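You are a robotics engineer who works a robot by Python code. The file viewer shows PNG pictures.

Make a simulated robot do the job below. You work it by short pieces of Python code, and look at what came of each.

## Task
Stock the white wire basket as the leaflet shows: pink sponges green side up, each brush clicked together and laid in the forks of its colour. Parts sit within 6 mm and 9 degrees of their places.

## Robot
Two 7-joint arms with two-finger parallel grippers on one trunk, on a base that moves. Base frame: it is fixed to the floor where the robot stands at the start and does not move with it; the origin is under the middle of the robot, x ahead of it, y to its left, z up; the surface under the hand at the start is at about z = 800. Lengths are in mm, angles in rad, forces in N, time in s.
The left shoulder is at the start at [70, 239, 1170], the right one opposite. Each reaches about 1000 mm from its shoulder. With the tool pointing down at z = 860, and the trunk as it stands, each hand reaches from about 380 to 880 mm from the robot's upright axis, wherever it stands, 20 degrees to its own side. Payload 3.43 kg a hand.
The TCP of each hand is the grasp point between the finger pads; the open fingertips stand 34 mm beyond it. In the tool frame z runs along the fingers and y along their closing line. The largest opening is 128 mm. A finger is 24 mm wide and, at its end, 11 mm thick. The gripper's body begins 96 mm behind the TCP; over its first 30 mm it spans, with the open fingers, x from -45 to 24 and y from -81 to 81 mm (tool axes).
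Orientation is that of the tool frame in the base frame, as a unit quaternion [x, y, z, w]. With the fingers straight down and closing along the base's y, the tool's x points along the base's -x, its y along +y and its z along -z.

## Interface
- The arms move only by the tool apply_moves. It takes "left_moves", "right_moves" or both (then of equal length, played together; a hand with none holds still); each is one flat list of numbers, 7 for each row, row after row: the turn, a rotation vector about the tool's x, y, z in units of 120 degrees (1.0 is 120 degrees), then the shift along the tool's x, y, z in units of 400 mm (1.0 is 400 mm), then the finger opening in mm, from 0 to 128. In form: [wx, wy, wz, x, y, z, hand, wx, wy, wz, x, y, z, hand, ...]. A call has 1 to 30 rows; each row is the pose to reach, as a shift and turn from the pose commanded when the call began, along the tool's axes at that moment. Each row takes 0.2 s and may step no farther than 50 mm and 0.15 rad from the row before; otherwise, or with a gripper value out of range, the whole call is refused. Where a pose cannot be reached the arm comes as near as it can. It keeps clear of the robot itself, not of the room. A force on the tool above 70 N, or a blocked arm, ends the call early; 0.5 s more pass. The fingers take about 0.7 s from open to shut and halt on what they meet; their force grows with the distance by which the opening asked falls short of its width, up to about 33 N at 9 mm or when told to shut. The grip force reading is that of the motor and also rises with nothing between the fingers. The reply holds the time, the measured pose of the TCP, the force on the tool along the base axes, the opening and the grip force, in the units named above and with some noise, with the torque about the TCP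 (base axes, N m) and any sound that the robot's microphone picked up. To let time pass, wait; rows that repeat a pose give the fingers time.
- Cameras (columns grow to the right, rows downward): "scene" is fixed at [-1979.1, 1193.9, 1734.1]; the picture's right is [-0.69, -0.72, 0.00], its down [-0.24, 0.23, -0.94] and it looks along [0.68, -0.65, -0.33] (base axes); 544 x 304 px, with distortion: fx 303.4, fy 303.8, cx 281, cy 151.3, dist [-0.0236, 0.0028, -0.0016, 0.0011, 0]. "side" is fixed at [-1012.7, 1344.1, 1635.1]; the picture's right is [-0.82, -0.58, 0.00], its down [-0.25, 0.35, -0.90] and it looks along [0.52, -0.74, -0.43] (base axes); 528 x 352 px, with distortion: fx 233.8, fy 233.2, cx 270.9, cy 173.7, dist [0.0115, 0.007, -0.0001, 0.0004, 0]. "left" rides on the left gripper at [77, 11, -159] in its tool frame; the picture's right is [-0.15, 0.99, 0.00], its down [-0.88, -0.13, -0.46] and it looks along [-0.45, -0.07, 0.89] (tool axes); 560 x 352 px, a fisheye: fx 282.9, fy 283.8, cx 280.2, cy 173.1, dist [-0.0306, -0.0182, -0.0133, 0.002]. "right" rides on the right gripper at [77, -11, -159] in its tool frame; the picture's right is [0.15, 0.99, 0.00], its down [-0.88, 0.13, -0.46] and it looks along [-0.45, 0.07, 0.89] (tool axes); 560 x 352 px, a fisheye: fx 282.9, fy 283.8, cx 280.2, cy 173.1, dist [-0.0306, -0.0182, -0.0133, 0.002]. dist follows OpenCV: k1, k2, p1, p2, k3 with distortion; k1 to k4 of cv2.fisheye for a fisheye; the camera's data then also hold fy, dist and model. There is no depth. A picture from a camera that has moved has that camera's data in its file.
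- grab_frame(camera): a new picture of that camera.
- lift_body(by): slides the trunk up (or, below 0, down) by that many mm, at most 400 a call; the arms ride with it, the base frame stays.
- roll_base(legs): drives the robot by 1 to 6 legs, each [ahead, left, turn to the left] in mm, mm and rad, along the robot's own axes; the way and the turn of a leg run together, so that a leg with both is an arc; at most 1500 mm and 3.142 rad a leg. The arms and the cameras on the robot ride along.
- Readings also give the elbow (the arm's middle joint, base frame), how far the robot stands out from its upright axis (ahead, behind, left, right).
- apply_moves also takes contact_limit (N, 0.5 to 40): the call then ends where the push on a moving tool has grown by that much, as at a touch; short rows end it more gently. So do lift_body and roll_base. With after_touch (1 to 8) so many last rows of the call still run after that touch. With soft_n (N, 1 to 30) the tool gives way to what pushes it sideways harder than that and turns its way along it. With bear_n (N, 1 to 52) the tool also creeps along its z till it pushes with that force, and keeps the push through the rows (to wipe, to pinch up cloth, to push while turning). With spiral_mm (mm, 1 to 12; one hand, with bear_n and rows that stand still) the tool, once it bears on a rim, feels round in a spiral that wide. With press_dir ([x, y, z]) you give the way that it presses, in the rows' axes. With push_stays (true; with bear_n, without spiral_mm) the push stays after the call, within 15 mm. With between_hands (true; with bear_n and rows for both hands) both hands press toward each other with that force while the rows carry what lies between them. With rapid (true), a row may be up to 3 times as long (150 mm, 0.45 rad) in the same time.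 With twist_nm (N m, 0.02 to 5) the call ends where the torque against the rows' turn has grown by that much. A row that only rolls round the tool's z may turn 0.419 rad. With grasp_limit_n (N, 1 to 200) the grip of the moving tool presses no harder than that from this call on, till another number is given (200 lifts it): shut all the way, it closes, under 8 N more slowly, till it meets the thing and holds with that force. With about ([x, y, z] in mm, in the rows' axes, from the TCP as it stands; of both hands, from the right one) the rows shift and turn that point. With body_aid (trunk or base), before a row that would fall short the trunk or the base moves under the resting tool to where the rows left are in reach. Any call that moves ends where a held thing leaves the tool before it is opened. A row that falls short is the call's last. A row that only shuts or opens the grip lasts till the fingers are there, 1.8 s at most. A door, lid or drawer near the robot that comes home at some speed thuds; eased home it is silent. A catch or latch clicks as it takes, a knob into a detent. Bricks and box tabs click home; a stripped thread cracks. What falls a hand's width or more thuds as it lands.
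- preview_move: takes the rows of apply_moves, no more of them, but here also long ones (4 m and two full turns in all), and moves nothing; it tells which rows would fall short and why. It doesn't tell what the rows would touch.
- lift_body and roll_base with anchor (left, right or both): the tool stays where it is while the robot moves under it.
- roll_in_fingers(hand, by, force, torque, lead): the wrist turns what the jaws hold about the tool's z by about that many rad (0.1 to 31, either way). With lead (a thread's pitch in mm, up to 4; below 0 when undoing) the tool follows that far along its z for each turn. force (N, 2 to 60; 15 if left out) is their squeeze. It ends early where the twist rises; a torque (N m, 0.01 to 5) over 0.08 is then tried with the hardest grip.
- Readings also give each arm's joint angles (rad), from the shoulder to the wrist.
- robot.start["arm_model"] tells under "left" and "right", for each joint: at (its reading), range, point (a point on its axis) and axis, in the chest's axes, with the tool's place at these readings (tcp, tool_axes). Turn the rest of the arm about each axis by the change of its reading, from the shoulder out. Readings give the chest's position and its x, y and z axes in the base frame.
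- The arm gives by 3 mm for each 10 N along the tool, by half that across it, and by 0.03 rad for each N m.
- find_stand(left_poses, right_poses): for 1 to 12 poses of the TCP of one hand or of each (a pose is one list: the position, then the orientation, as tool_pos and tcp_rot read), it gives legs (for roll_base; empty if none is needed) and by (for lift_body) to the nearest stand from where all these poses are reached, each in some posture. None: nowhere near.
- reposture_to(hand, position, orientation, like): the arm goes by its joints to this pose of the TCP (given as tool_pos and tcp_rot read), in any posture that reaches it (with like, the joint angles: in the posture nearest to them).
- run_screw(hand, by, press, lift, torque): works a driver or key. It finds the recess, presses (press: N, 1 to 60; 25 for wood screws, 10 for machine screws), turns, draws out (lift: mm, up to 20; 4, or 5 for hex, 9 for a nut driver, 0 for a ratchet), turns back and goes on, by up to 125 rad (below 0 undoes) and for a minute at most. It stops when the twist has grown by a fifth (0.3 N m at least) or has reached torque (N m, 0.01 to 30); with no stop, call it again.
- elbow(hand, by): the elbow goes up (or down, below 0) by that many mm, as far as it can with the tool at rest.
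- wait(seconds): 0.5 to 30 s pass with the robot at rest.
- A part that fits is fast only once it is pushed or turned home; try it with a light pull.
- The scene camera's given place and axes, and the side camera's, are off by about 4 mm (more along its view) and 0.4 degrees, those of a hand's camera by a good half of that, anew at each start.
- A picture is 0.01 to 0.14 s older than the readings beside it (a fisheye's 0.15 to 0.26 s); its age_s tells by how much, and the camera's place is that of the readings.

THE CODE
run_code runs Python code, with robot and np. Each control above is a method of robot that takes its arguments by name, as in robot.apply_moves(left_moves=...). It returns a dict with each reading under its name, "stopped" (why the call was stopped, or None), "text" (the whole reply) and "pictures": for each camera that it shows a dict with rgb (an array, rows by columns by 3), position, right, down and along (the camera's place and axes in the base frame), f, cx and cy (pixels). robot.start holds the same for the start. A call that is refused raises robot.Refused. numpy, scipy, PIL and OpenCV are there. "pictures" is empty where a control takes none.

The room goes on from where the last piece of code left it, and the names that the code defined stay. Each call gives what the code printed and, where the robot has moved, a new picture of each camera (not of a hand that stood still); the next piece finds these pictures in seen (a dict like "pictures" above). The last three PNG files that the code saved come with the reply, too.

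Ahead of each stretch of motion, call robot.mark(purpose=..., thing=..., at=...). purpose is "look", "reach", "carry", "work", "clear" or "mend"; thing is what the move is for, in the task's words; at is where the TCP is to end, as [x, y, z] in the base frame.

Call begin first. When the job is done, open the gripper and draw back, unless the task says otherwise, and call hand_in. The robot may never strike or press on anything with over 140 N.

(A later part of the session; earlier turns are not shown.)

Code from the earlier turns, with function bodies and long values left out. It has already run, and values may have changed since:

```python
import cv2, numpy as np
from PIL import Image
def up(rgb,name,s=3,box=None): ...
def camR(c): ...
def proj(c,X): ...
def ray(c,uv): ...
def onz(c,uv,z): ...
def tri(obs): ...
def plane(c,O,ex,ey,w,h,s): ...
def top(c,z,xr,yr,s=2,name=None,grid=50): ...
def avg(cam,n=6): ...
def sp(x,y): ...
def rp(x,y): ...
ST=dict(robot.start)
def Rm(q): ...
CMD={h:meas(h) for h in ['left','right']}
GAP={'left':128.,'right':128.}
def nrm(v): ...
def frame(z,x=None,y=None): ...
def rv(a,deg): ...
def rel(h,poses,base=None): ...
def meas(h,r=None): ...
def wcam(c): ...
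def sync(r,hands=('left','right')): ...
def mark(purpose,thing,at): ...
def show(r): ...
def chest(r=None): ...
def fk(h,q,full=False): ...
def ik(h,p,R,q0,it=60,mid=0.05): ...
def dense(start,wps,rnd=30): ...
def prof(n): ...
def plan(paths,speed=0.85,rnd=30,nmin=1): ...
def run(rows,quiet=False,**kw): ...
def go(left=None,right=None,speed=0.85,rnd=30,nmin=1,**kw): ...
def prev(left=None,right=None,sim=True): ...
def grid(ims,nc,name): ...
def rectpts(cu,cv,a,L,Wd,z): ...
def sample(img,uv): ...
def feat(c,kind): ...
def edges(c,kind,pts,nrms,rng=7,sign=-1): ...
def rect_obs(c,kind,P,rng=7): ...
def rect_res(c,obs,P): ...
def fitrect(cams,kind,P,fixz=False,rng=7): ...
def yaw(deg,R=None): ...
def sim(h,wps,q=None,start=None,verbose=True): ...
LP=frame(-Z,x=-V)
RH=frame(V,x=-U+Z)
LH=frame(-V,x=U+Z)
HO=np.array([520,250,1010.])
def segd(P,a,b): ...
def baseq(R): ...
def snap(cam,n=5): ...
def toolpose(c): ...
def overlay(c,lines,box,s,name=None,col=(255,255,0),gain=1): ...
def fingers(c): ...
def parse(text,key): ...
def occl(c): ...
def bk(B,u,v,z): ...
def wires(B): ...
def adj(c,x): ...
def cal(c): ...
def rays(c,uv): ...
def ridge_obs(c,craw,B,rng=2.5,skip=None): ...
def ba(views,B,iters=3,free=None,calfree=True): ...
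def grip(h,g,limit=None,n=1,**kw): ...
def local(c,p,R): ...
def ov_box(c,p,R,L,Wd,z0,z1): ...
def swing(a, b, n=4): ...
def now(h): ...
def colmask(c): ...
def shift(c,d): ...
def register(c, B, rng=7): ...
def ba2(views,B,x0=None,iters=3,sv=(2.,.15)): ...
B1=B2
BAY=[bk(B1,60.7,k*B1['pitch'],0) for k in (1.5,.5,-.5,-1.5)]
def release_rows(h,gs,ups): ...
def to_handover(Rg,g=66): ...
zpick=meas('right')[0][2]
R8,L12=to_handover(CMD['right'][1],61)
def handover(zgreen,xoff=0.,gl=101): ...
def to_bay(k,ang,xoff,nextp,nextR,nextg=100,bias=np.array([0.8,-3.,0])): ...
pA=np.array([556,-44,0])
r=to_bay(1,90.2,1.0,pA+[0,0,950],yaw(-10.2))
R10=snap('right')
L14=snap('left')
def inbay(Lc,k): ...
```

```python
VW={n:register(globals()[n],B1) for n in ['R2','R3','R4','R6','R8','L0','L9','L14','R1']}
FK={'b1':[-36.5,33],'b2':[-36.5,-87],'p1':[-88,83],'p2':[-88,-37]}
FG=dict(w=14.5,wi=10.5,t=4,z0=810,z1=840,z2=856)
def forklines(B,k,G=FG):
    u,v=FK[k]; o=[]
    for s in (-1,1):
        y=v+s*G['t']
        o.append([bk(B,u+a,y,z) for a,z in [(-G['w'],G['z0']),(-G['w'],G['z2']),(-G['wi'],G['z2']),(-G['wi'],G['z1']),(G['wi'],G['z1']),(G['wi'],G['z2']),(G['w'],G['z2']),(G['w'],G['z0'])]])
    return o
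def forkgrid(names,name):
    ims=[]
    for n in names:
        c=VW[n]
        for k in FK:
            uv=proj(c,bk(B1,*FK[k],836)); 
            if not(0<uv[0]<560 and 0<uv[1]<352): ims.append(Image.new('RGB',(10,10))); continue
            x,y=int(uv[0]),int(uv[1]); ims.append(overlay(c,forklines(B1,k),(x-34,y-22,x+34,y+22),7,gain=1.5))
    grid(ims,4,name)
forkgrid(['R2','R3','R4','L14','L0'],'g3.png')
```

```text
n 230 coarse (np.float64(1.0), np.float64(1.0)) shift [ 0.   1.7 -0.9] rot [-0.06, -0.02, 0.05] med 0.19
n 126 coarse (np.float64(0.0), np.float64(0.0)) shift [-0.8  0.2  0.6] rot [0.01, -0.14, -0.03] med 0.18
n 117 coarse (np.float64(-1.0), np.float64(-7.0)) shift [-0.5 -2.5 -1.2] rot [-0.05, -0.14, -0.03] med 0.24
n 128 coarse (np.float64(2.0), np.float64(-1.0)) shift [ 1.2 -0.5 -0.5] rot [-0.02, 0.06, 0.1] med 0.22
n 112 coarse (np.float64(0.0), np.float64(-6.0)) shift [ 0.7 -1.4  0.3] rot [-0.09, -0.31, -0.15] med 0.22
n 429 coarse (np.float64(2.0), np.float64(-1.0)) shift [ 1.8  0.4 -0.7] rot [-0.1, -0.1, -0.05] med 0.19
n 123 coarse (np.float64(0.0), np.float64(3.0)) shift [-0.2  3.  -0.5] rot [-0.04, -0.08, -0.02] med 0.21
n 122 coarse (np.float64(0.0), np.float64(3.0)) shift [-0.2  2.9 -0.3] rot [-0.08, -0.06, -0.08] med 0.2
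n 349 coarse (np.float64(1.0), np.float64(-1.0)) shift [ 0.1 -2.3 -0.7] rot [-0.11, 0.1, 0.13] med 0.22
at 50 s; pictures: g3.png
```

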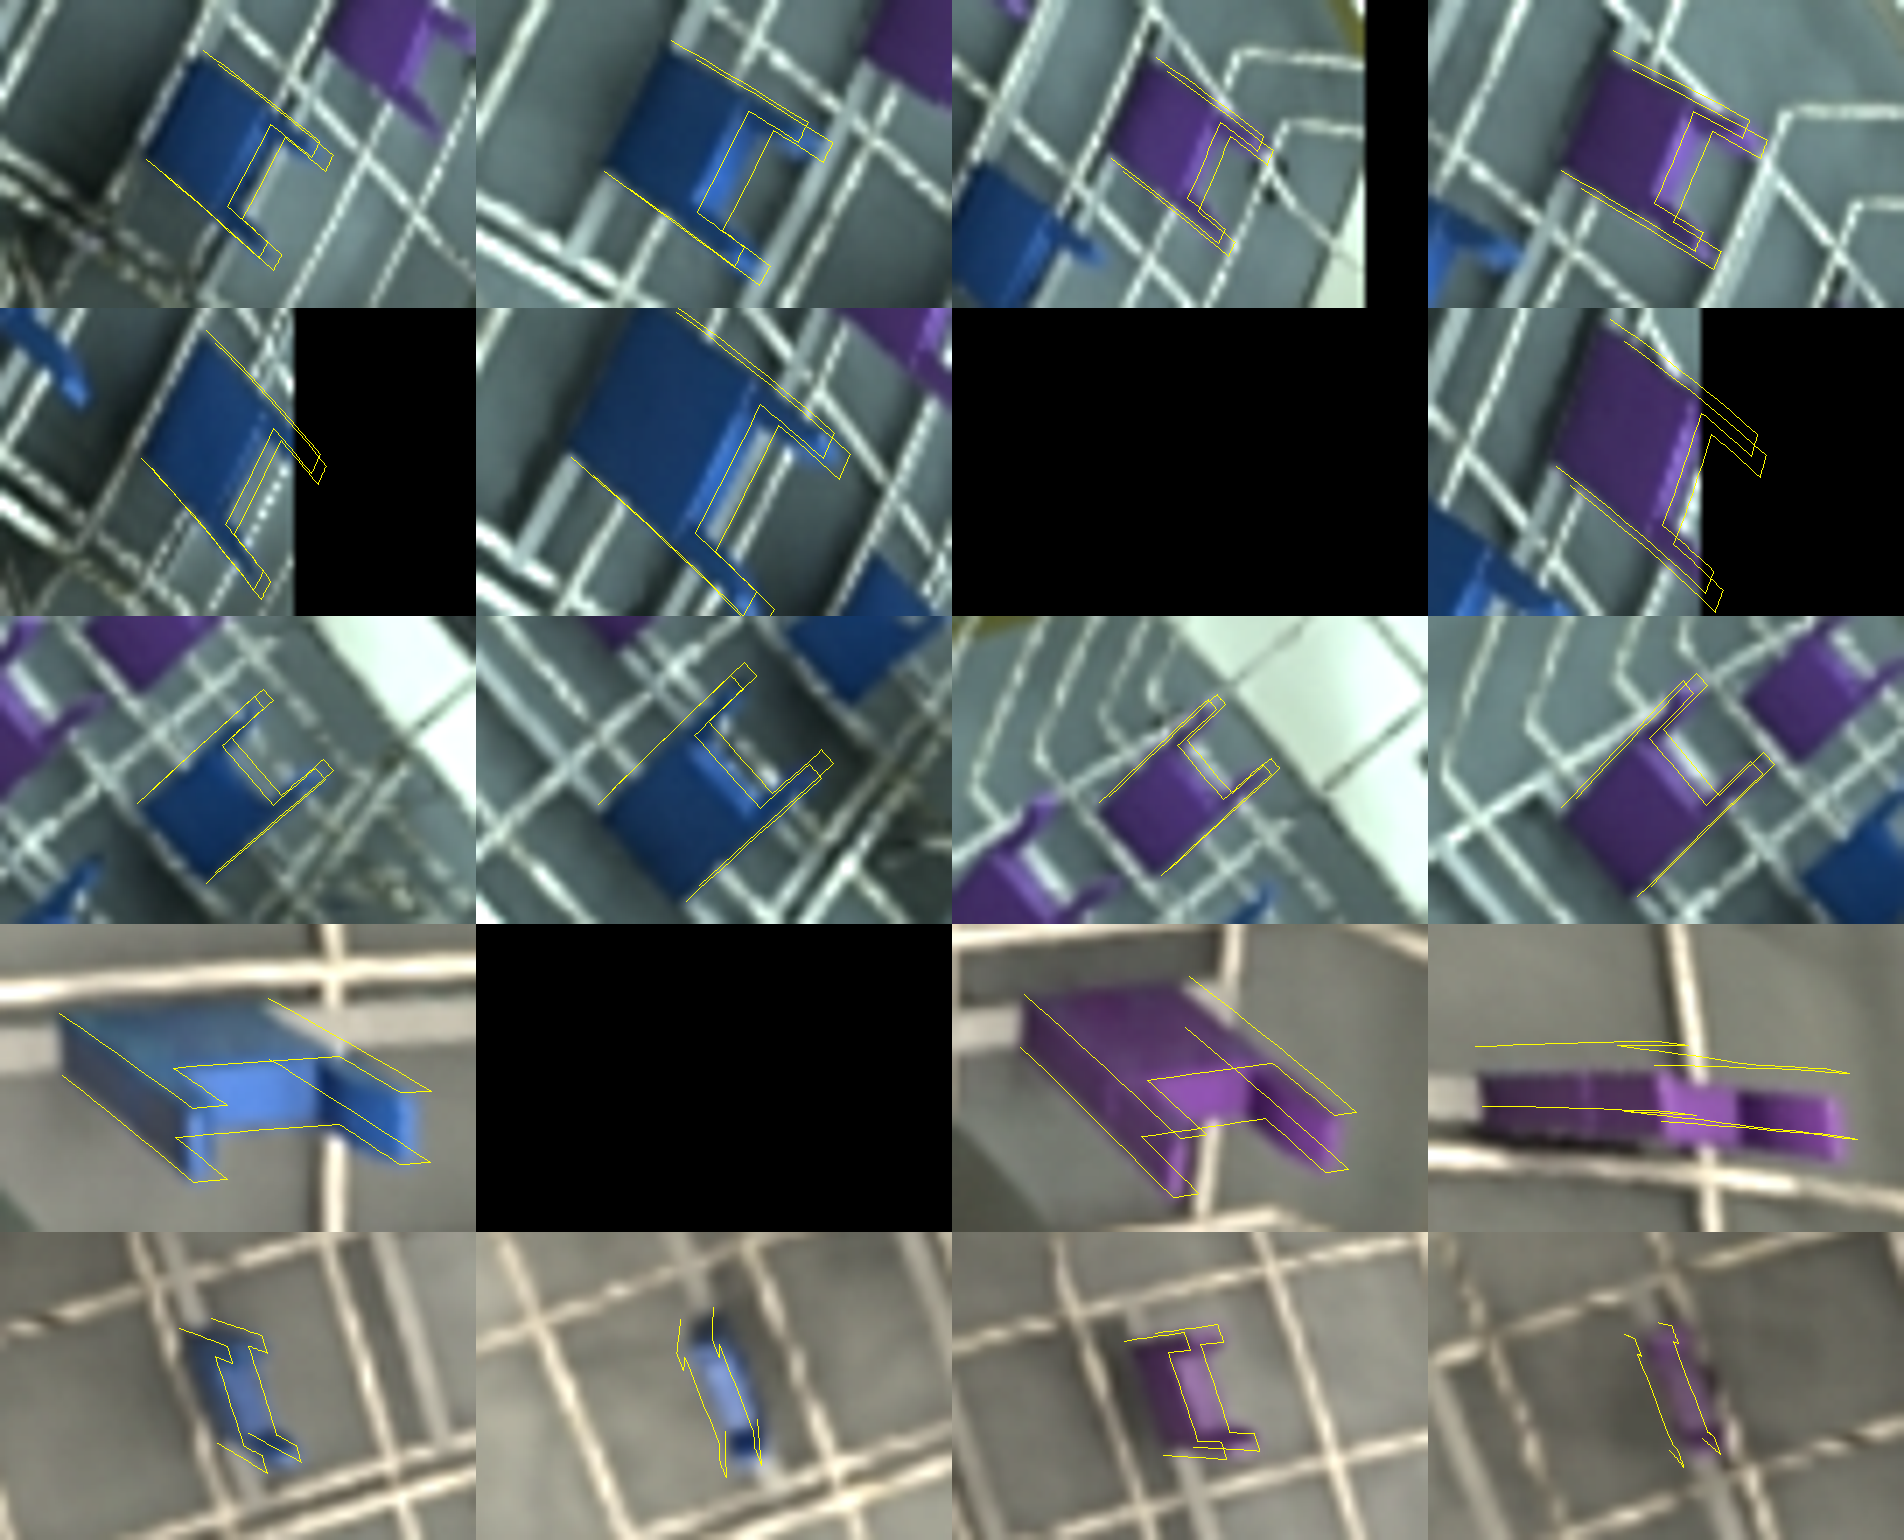

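```python
def lower(h,d,z,dyaw=0):
    p0,R=CMD[h]; R=yaw(dyaw,R); p1=p0+[d[0],d[1],0]; p1[2]=z
    mark('carry','pink sponge',p1)
    return run({h:[(np.r_[p1[:2],p0[2]+(z-p0[2])*s],R,GAP[h]) for s in (.25,.58,.86,1)]})
r=lower('left',(-1,0.2),861.5)
if not r['stopped'] and np.linalg.norm(r['left_force'])<7:
    lr=release_rows('left',[108,115,117],[12,35,62,75])
    RA=yaw(-9.6); pg=np.r_[(CMD['right'][0]+CMD['right'][1]@[1.3,-0.9,0])[:2],839]
    p0=CMD['right'][0]
    rr=[(p0+(pg-p0)*s,RA,98) for s in prof(7)[0]]
    mark('clear','pink sponge',lr[-1][0])
    r=run({'left':lr,'right':rr})
    L15=snap('left'); c=register(L15,B1)
    print('green in world',fitrect([c],'green',[*BAY[1][:2],0,112,75,839],True),BAY[1])
    overlay(c,wires(B1),(100,0,460,240),5,'l.png',gain=1.5)
```

```text
t 51.6 stopped None
left p [564.8 583.6 861.5] err [ 0.2 -1.1 -0. ] roterr [-0.  -0.2 -0. ] F [ 0.3 -0.5 -0.3] T [-0.01, 0.0, -0.04] gap 100.9 0.4 
   q [1.85, 0.86, -2.16, 1.92, -1.53, 1.15, -0.56] elbow [ 366.7  826.9 1234. ]
right p [553.2 -45.  950.5] err [-2.8 -1.   0.5] roterr [ 0.1 -0.2 -0.3] F [ 0.7 -0.  -0.6] T [-0.02, 0.05, 0.02] gap 100.3 0.0 
   q [1.4, 0.98, -1.28, 1.96, -1.61, 1.73, -2.0] elbow [ 333.5 -300.3 1134.9]
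  > left joints allow a turn about the tool's z of: [2.443, -3.491]
t 53.6 stopped None
left p [565.4 587.1 935.9] err [ 0.8  2.3 -0.6] roterr [-0.1 -0.1 -0. ] F [-0.3  0.8 -0.8] T [-0.04, 0.03, 0.03] gap 116.5 0.2 
   q [1.96, 0.89, -2.1, 1.94, -1.42, 1.28, -0.6] elbow [ 346.2  832.5 1265.1]
right p [551.4 -46.8 840.2] err [-3.1 -2.1  1.2] roterr [ 0.2 -0.3 -0.3] F [0.4 0.2 0. ] T [-0.03, -0.03, -0.02] gap 98.2 0.0 
   q [1.22, 0.98, -1.35, 1.93, -1.78, 1.56, -2.04] elbow [ 320.8 -297.7 1085.1]
  > left joints allow a turn about the tool's z of: [2.269, -3.665]
  > right joints allow a turn about the tool's z of: [5.061, -0.873]
n 131 coarse (np.float64(-1.0), np.float64(3.0)) shift [-0.8  2.7 -0.8] rot [-0.1, -0.05, -0.1] med 0.23
green in world (array([564.5, 585.7,   0.3, 111.6,  76.1, 839. ]), np.float64(0.24617295577625953)) [564.8 586.6   0. ]
at 54 s; pictures: scene, right, left, side, l.png
```

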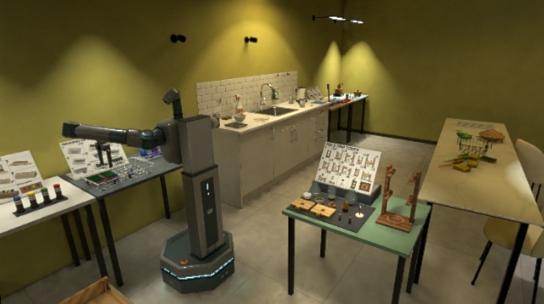

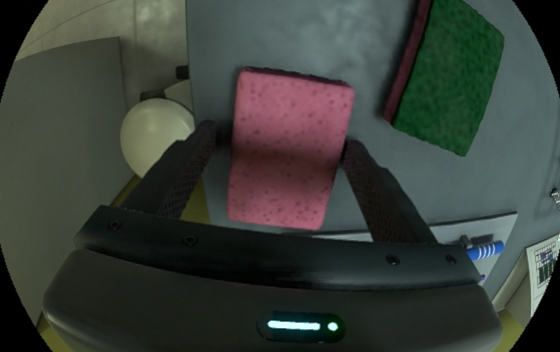

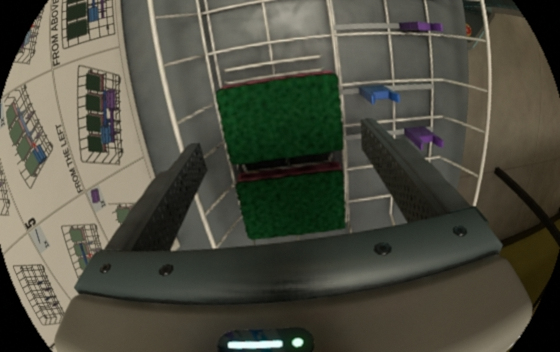

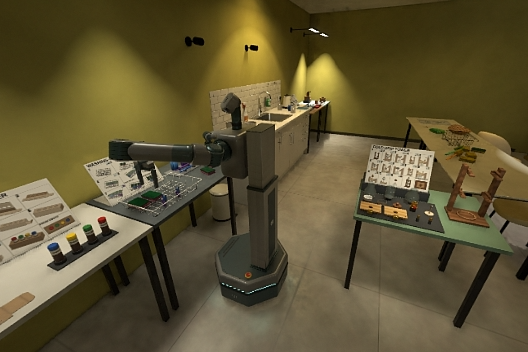

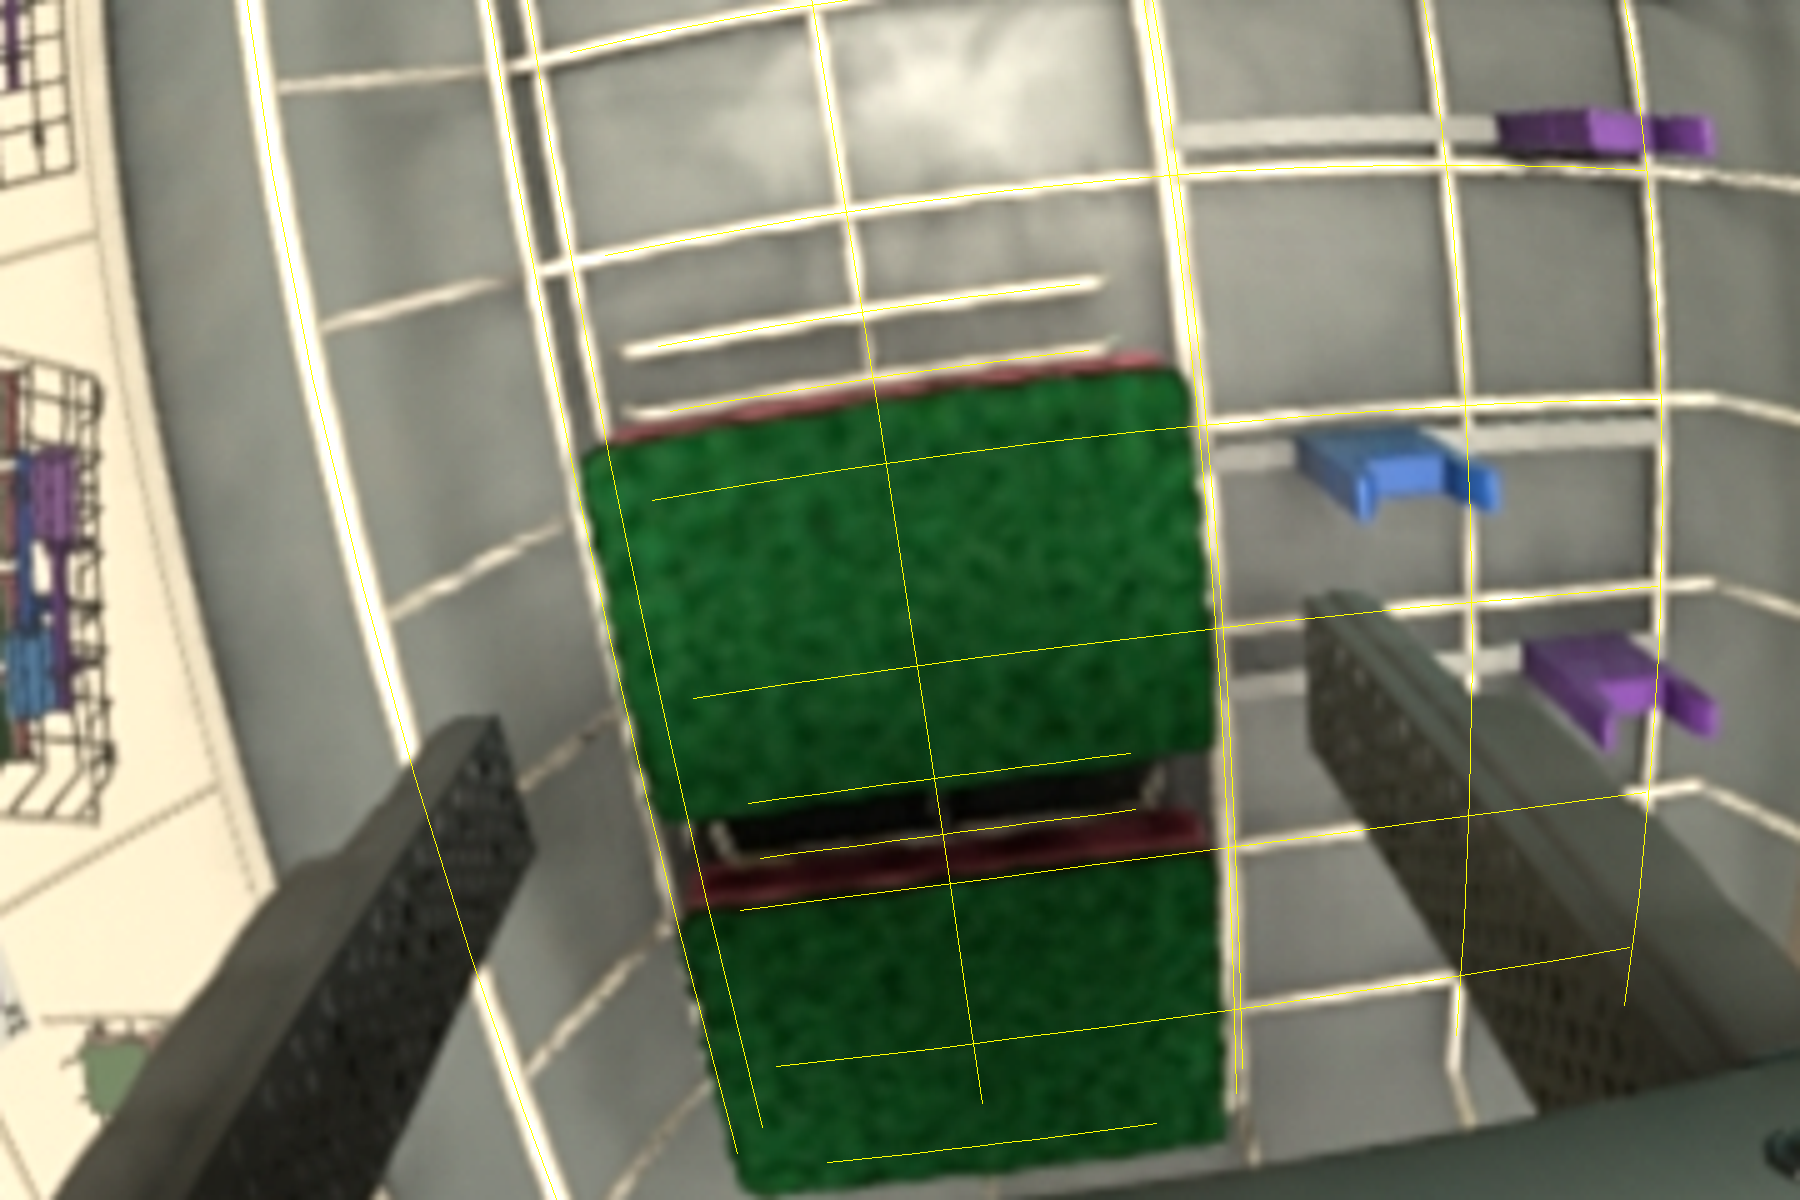

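```python
mark('reach','pink sponge',CMD['right'][0])
r=grip('right',60,n=2,quiet=True); print(r['right_finger_gap'],r['right_grasp_force'],r['stopped']); zpick=meas('right')[0][2]; print(zpick)
R11,L16=to_handover(CMD['right'][1],60)
```

```text
61.4 4.2 None
840.1999999999999
t 58.4 stopped None
left p [ 519.6  366.  1010.7] err [-0.4  1.   0.7] roterr [ 0.1 -0.1 -0.1] F [0.2 0.2 0.6] T [-0.0, -0.02, 0.01] gap 127.6 0.0 
   q [1.18, 1.01, -1.51, 1.98, -0.06, 0.59, -1.08] elbow [ 307.9  861.2 1075.3]
right p [ 519.7  248.7 1010.8] err [-0.3 -1.3  0.8] roterr [ 0.1 -0.  -0.3] F [-0.3  0.2 -0.3] T [0.0, 0.0, -0.04] gap 60.8 2.0 
   q [0.74, 0.78, -0.88, 2.0, -0.84, 0.65, -1.95] elbow [ 302.8 -242.1  947.4]
  > left joints allow a turn about the tool's z of: [2.967, -4.887]
  > right joints allow a turn about the tool's z of: [6.283, -1.396]
green (array([ -3.7,   3.8,   0.1, 110.6,  59.4,  40.2]), np.float64(0.3261368055772813))
pink (array([ -1.4,  -1. ,  -0. , 115.2,  60.2,  12.2]), np.float64(0.1328932188403229))
at 58 s; pictures: scene, right, left, side
```

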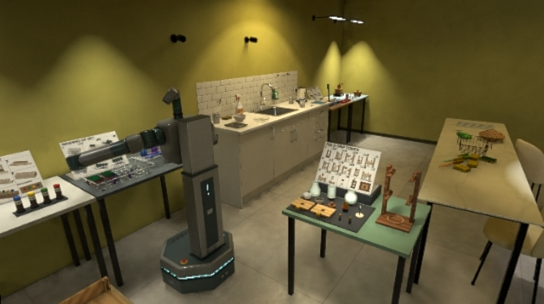

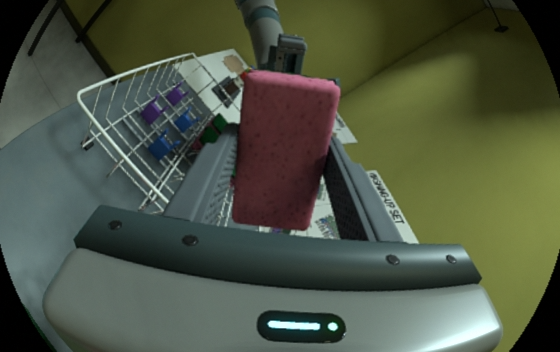

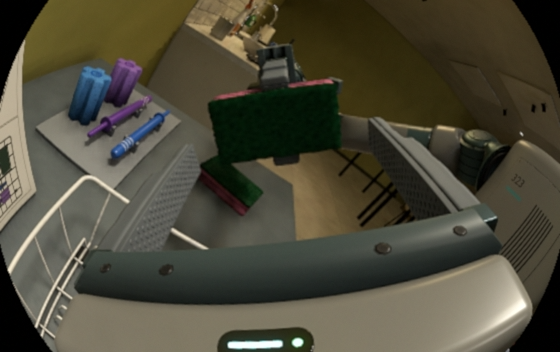

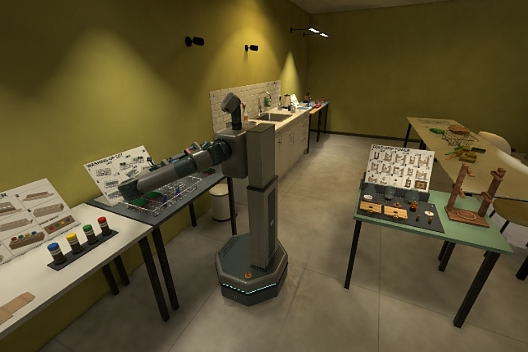

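```python
for nm,Lc,g in (('prev',L12,61.4),('now',L16,60.8)):
    for z in (72,76,80):
        print(nm,fitrect([local(cal(Lc),*toolpose(Lc))],'green',[0,0,90,113,g,z],True)[0],g)
pR,RR=meas('right');pL,RL=meas('left')
print(toolpose(L16)[0],pL,toolpose(R11)[0],pR,RL.T@(pR+RR@[0,0,40.2]-pL))
overlay(cal(L16),ov_box(L16,pR,RR,114,60.8,12,40.2)+fingers({**R11,'gap':60.8}),(190,40,360,180),9,'l.png',gain=2)
```

```text
prev [  4.1   0.9  90.2 111.5  60.4  72. ] 61.4
prev [  3.    0.7  90.1 113.5  61.2  76. ] 61.4
prev [  1.8   0.6  89.9 115.5  62.3  80. ] 61.4
now [  6.1  -1.9  89.9 108.1  58.2  72. ] 60.8
now [  5.   -2.   90.1 110.1  59.3  76. ] 60.8
now [  3.7  -2.2  90.  112.1  60.3  80. ] 60.8
[ 520.1  365.9 1009.3] [ 519.6  366.  1010.7] [ 519.5  247.3 1010. ] [ 519.7  248.7 1010.8] [ 0.4 -0.1 77.1]
at 58 s; pictures: l.png
```

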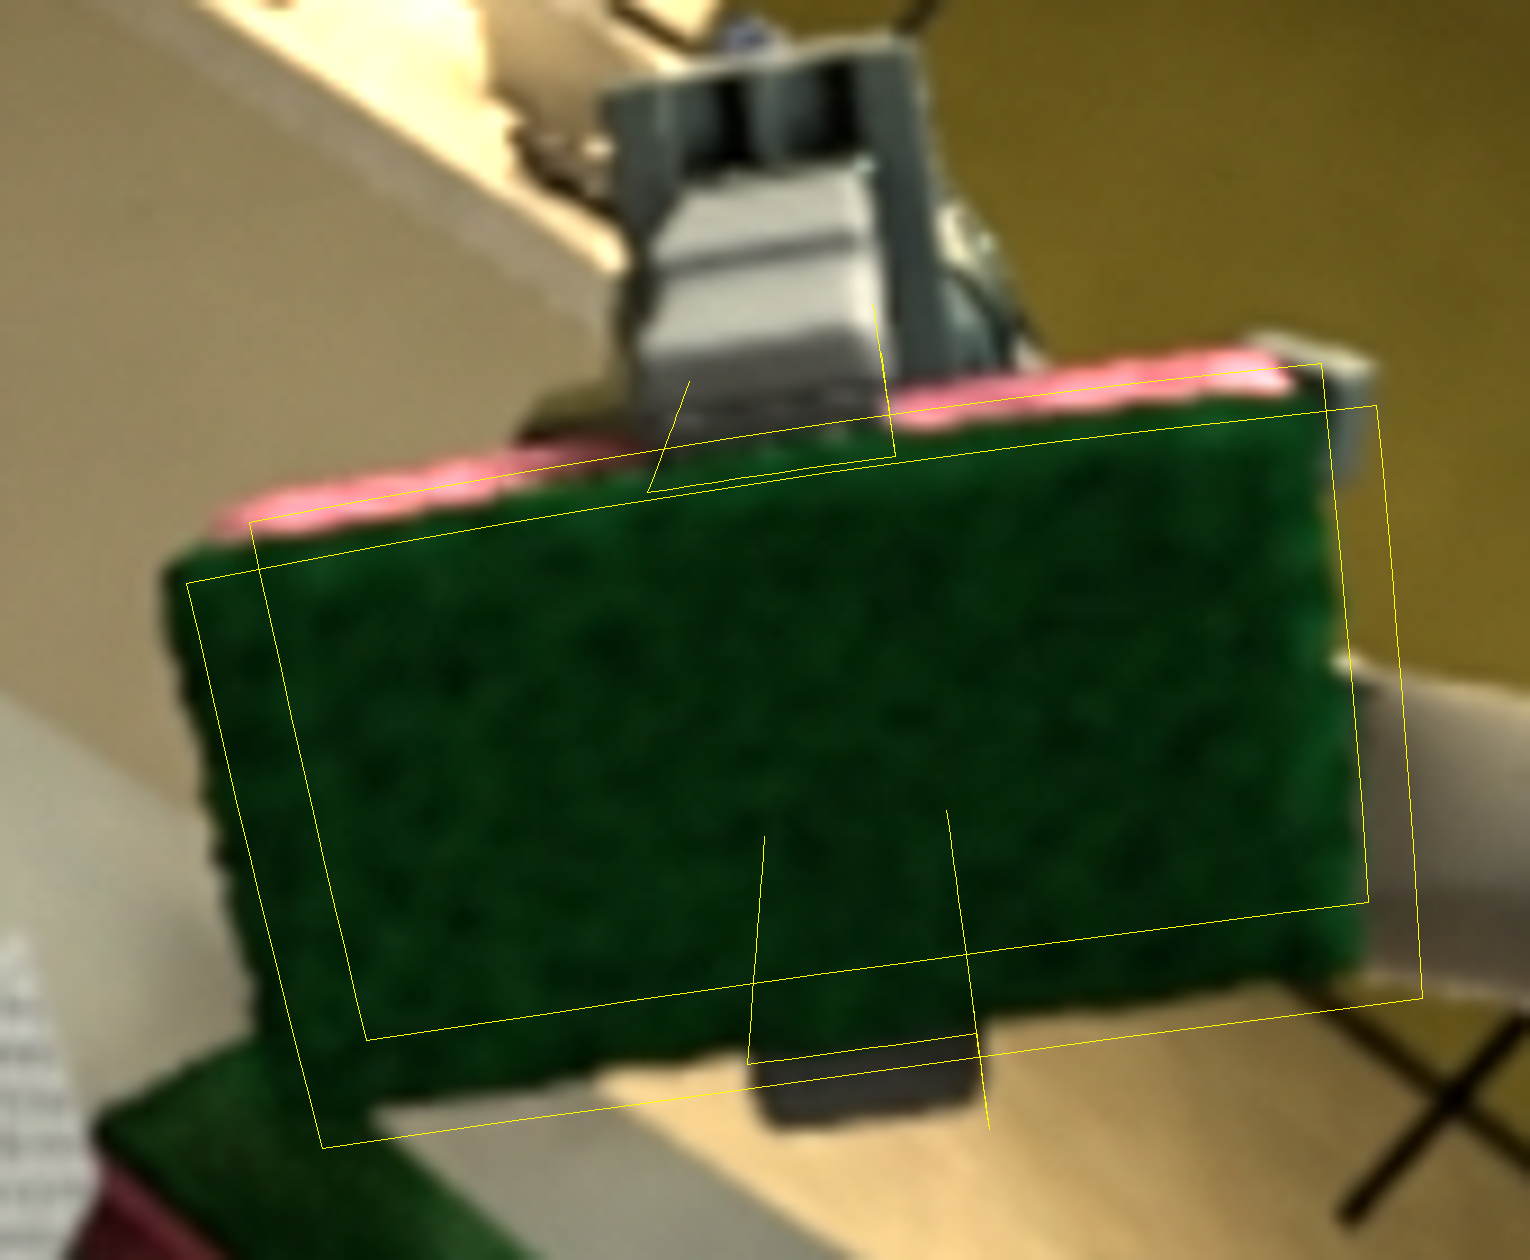

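```python
pLg=pR+RR@np.array([-2.2,0,38.5+20.5])+LH@[1.5,0,0]
mark('reach','pink sponge',pLg)
rows=plan({'left':[(pLg,LH,128)]},speed=0.5); rows['left']+=[(pLg,LH,100)]
r=run(rows,quiet=True); print('left grip',r['left_finger_gap'],r['left_grasp_force'],r['right_finger_gap'],r['right_grasp_force'],r['stopped'])
if not r['stopped'] and r['left_finger_gap']<107 and r['left_grasp_force']>3:
    mark('clear','pink sponge',HO)
    r=run({'right':[(HO,RH,100)]})
    if r['stopped']: sync(r)
    Ll=snap('left'); print(fitrect([local(cal(Ll),*toolpose(Ll))],'green',[0,0,90,100,76,21.5],True))
```

```text
left grip 104.4 16.1 65.2 16.7 None
t 60.7 stopped None
left p [ 521.2  308.6 1011.8] err [-1.3  0.9  1.4] roterr [ 0.1 -0.1 -0.1] F [-1.7 -0.7 -0.7] T [0.0, -0.04, -0.01] gap 100.1 2.0 
   q [1.21, 0.89, -1.54, 2.0, -0.05, 0.46, -1.08] elbow [ 348.7  830.1 1066. ]
right p [ 519.   246.6 1010.3] err [-1.  -3.4  0.3] roterr [ 0.4 -0.2 -0.3] F [ 0.9 -0.6  0.8] T [-0.01, -0.03, 0.05] gap 100.4 0.1 
   q [0.74, 0.77, -0.88, 2.0, -0.84, 0.65, -1.95] elbow [ 304.3 -244.2  945.7]
  > right joints allow a turn about the tool's z of: [6.283, -1.396]
(array([ 1.9,  2.4, 91.3, 97.3, 71.1, 21.5]), np.float64(0.3431248585854405))
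at 61 s; pictures: scene, right, left, side
```

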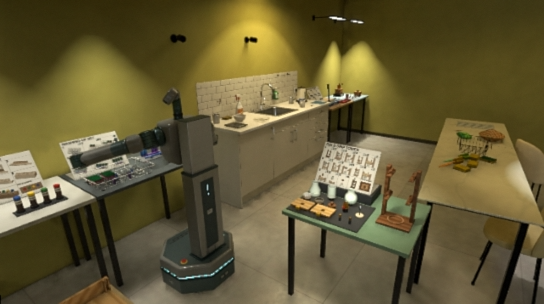

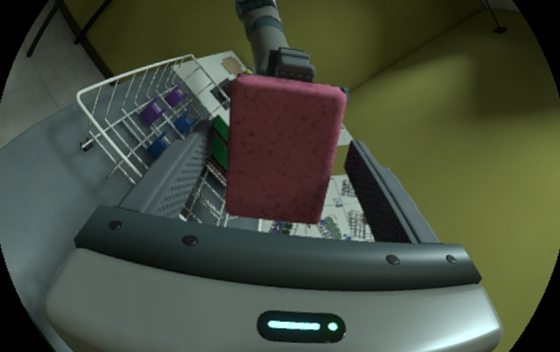

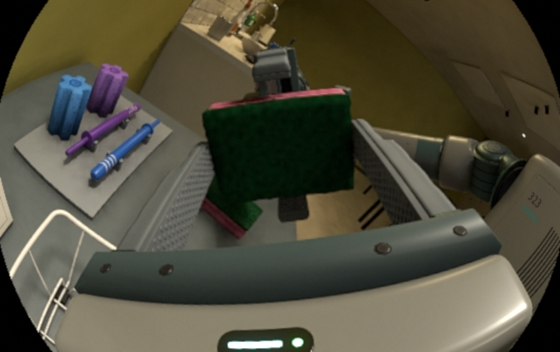

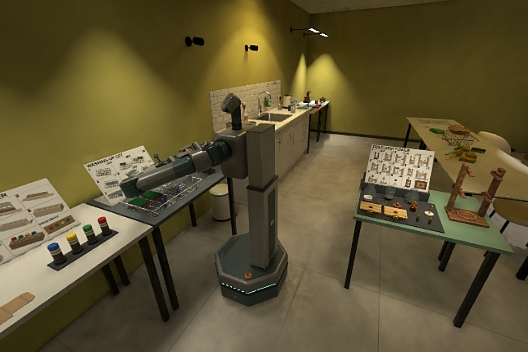

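```python
r=robot.wait(seconds=0.7); ST.update(r); print(r['left_finger_gap'],r['left_grasp_force'])
Ll=snap('left'); gg=fitrect([local(cal(Ll),*toolpose(Ll))],'green',[0,0,90,100,76,22],True)[0]; print(gg)
pB=np.array([490.5,81.7,0])
r=to_bay(2,gg[2],0.5,pB+[0,0,955],yaw(-17.7),bias=np.array([0,-3.,0]))
R12=snap('right');L17=snap('left')
w=inbay(L17,2)
print(fitrect([local(cal(R12),*toolpose(R12))],'green',[0,0,0,112,75,meas('right')[0][2]-828],True))
```

```text
99.7 1.0
[ 1.3  2.4 90.7 96.4 73.5 22. ]
18 rows: every row is in reach
t 62.1 stopped stopped in row 2 (left hand): the held thing left the tool; the commanded pose is now the measured one
left p [ 521.3  309.1 1011.4] err [ -44.1 -178.9  125.4] roterr [-85.1  34.3  34.2] F [-0.9 -0.2  0.5] T [-0.07, 0.01, -0.02] gap 99.7 1.5 
   q [1.21, 0.89, -1.53, 2.0, -0.06, 0.46, -1.07] elbow [ 348.   831.4 1066.2]
right p [ 519.5  248.9 1010.9] err [ 29.  167.2  55.9] roterr [ 88.3  21.3 -21.4] F [ 0.  -0.3  0.2] T [0.02, -0.04, 0.03] gap 100.4 0.0 
   q [0.74, 0.77, -0.88, 2.0, -0.84, 0.65, -1.94] elbow [ 302.4 -243.4  942.9]
  > left joints allow a turn about the tool's z of: [2.967, -5.061]
  > right joints allow a turn about the tool's z of: [6.283, -1.396]
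  > stopped in row 2 (left hand): the held thing left the tool; the commanded pose is now the measured one
n 11 coarse (np.float64(-2.0), np.float64(5.0)) shift [-1.8  2.5  0.6] rot [-0.05, 0.01, -0.16] med 0.19
in hand [ 1.5  2.4 90.6 95.7 73.5 22. ]
green in world [ 489.5  368.6 -191.2    0.4  187.3  988. ] bay [565.4 490.5   0. ] tool z 1009.9969493519709
(array([ -1.6,   1.3,  -1.4, 115. ,  75.5, 182.9]), np.float64(1.347159574632137))
at 62 s; pictures: scene, side, l.png
```

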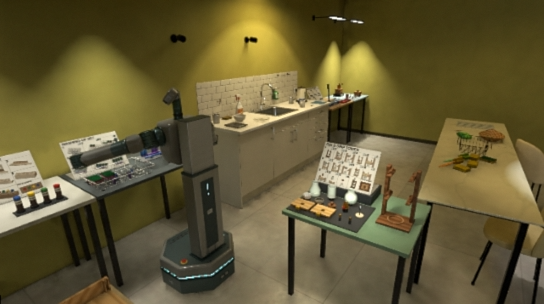

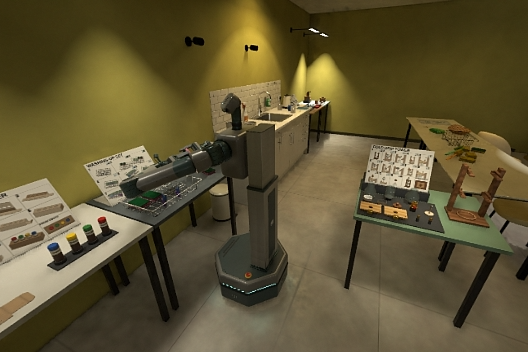

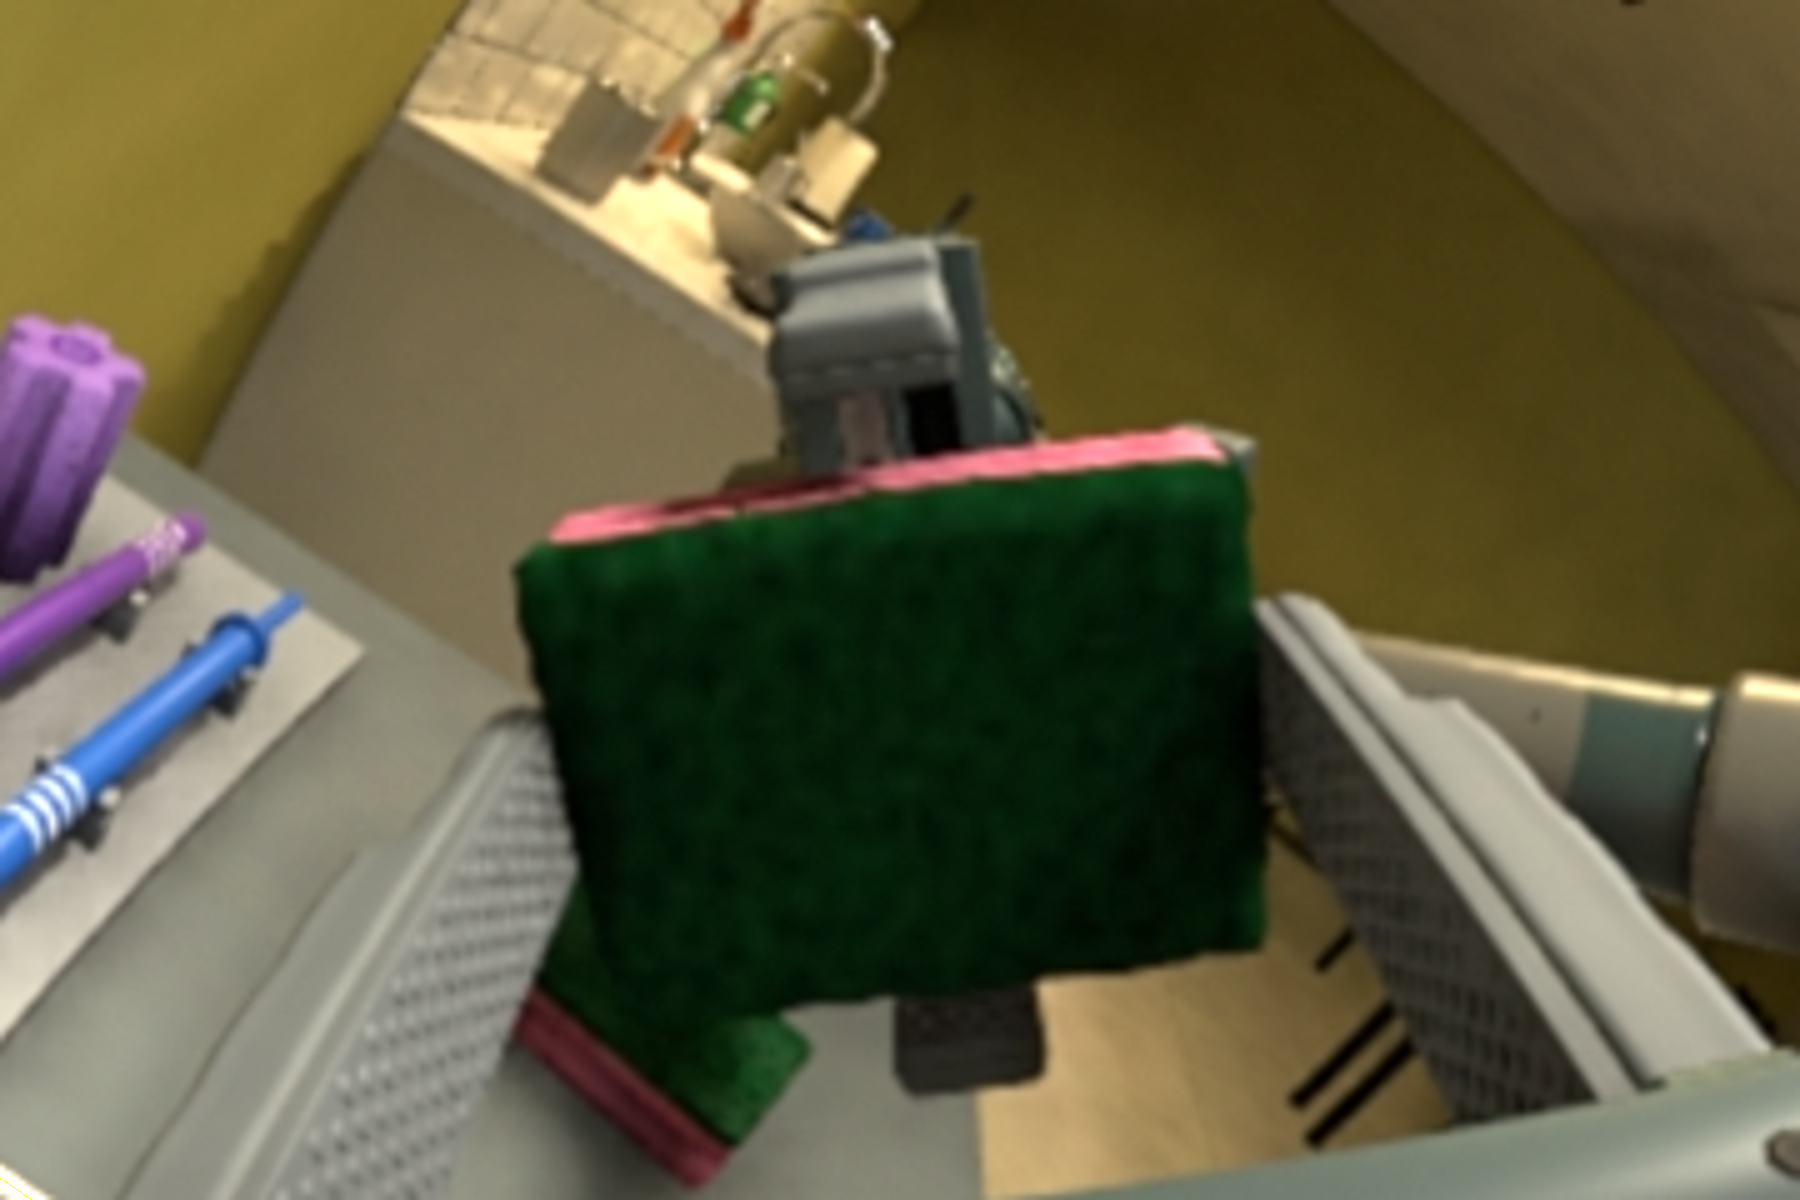

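```python
GAP['right']=100; GAP['left']=100
r=to_bay(2,90.6,0.5,pB+[0,0,955],yaw(-17.7),bias=np.array([0,-3.,0]))
if not r['stopped']:
    R12=snap('right');L17=snap('left')
    w=inbay(L17,2)
    print(fitrect([local(cal(R12),*toolpose(R12))],'green',[0,0,0,112,75,meas('right')[0][2]-828],True))
```

```text
18 rows: every row is in reach
t 66.7 stopped None
left p [566.5 486.2 882.7] err [ 1.1 -1.8 -3.3] roterr [ 0.  0. -0.] F [ 0.1 -0.3  0.1] T [0.01, -0.01, 0.01] gap 99.7 0.8 
   q [1.9, 0.64, -2.18, 1.93, -1.45, 1.1, -0.37] elbow [ 417.3  754.5 1271.5]
right p [490.6  78.9 954.2] err [ 0.1 -2.8 -0.8] roterr [ 0.1 -0.  -0. ] F [ 0.  -0.3 -0.1] T [-0.02, -0.02, -0.01] gap 100.4 0.1 
   q [1.46, 0.79, -1.36, 2.18, -1.57, 1.72, -1.45] elbow [ 392.8 -240.8 1141.4]
  > left joints allow a turn about the tool's z of: [2.618, -3.491]
  > right joints allow a turn about the tool's z of: [4.363, -1.396]
n 115 coarse (np.float64(0.0), np.float64(2.0)) shift [0.3 2.5 0.2] rot [0.05, -0.01, -0.07] med 0.22
in hand [ 0.3  1.5 90.8 97.8 76.1 22. ]
green in world [564.9 487.5   0.4  97.9  76.1 860.4] bay [565.4 490.5   0. ] tool z 882.3612476189211
(array([  3.5,   0.4,  -0.1, 111.8,  74.9, 126.2]), np.float64(0.2551476705286291))
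at 67 s; pictures: scene, right, left, side, l.png
```

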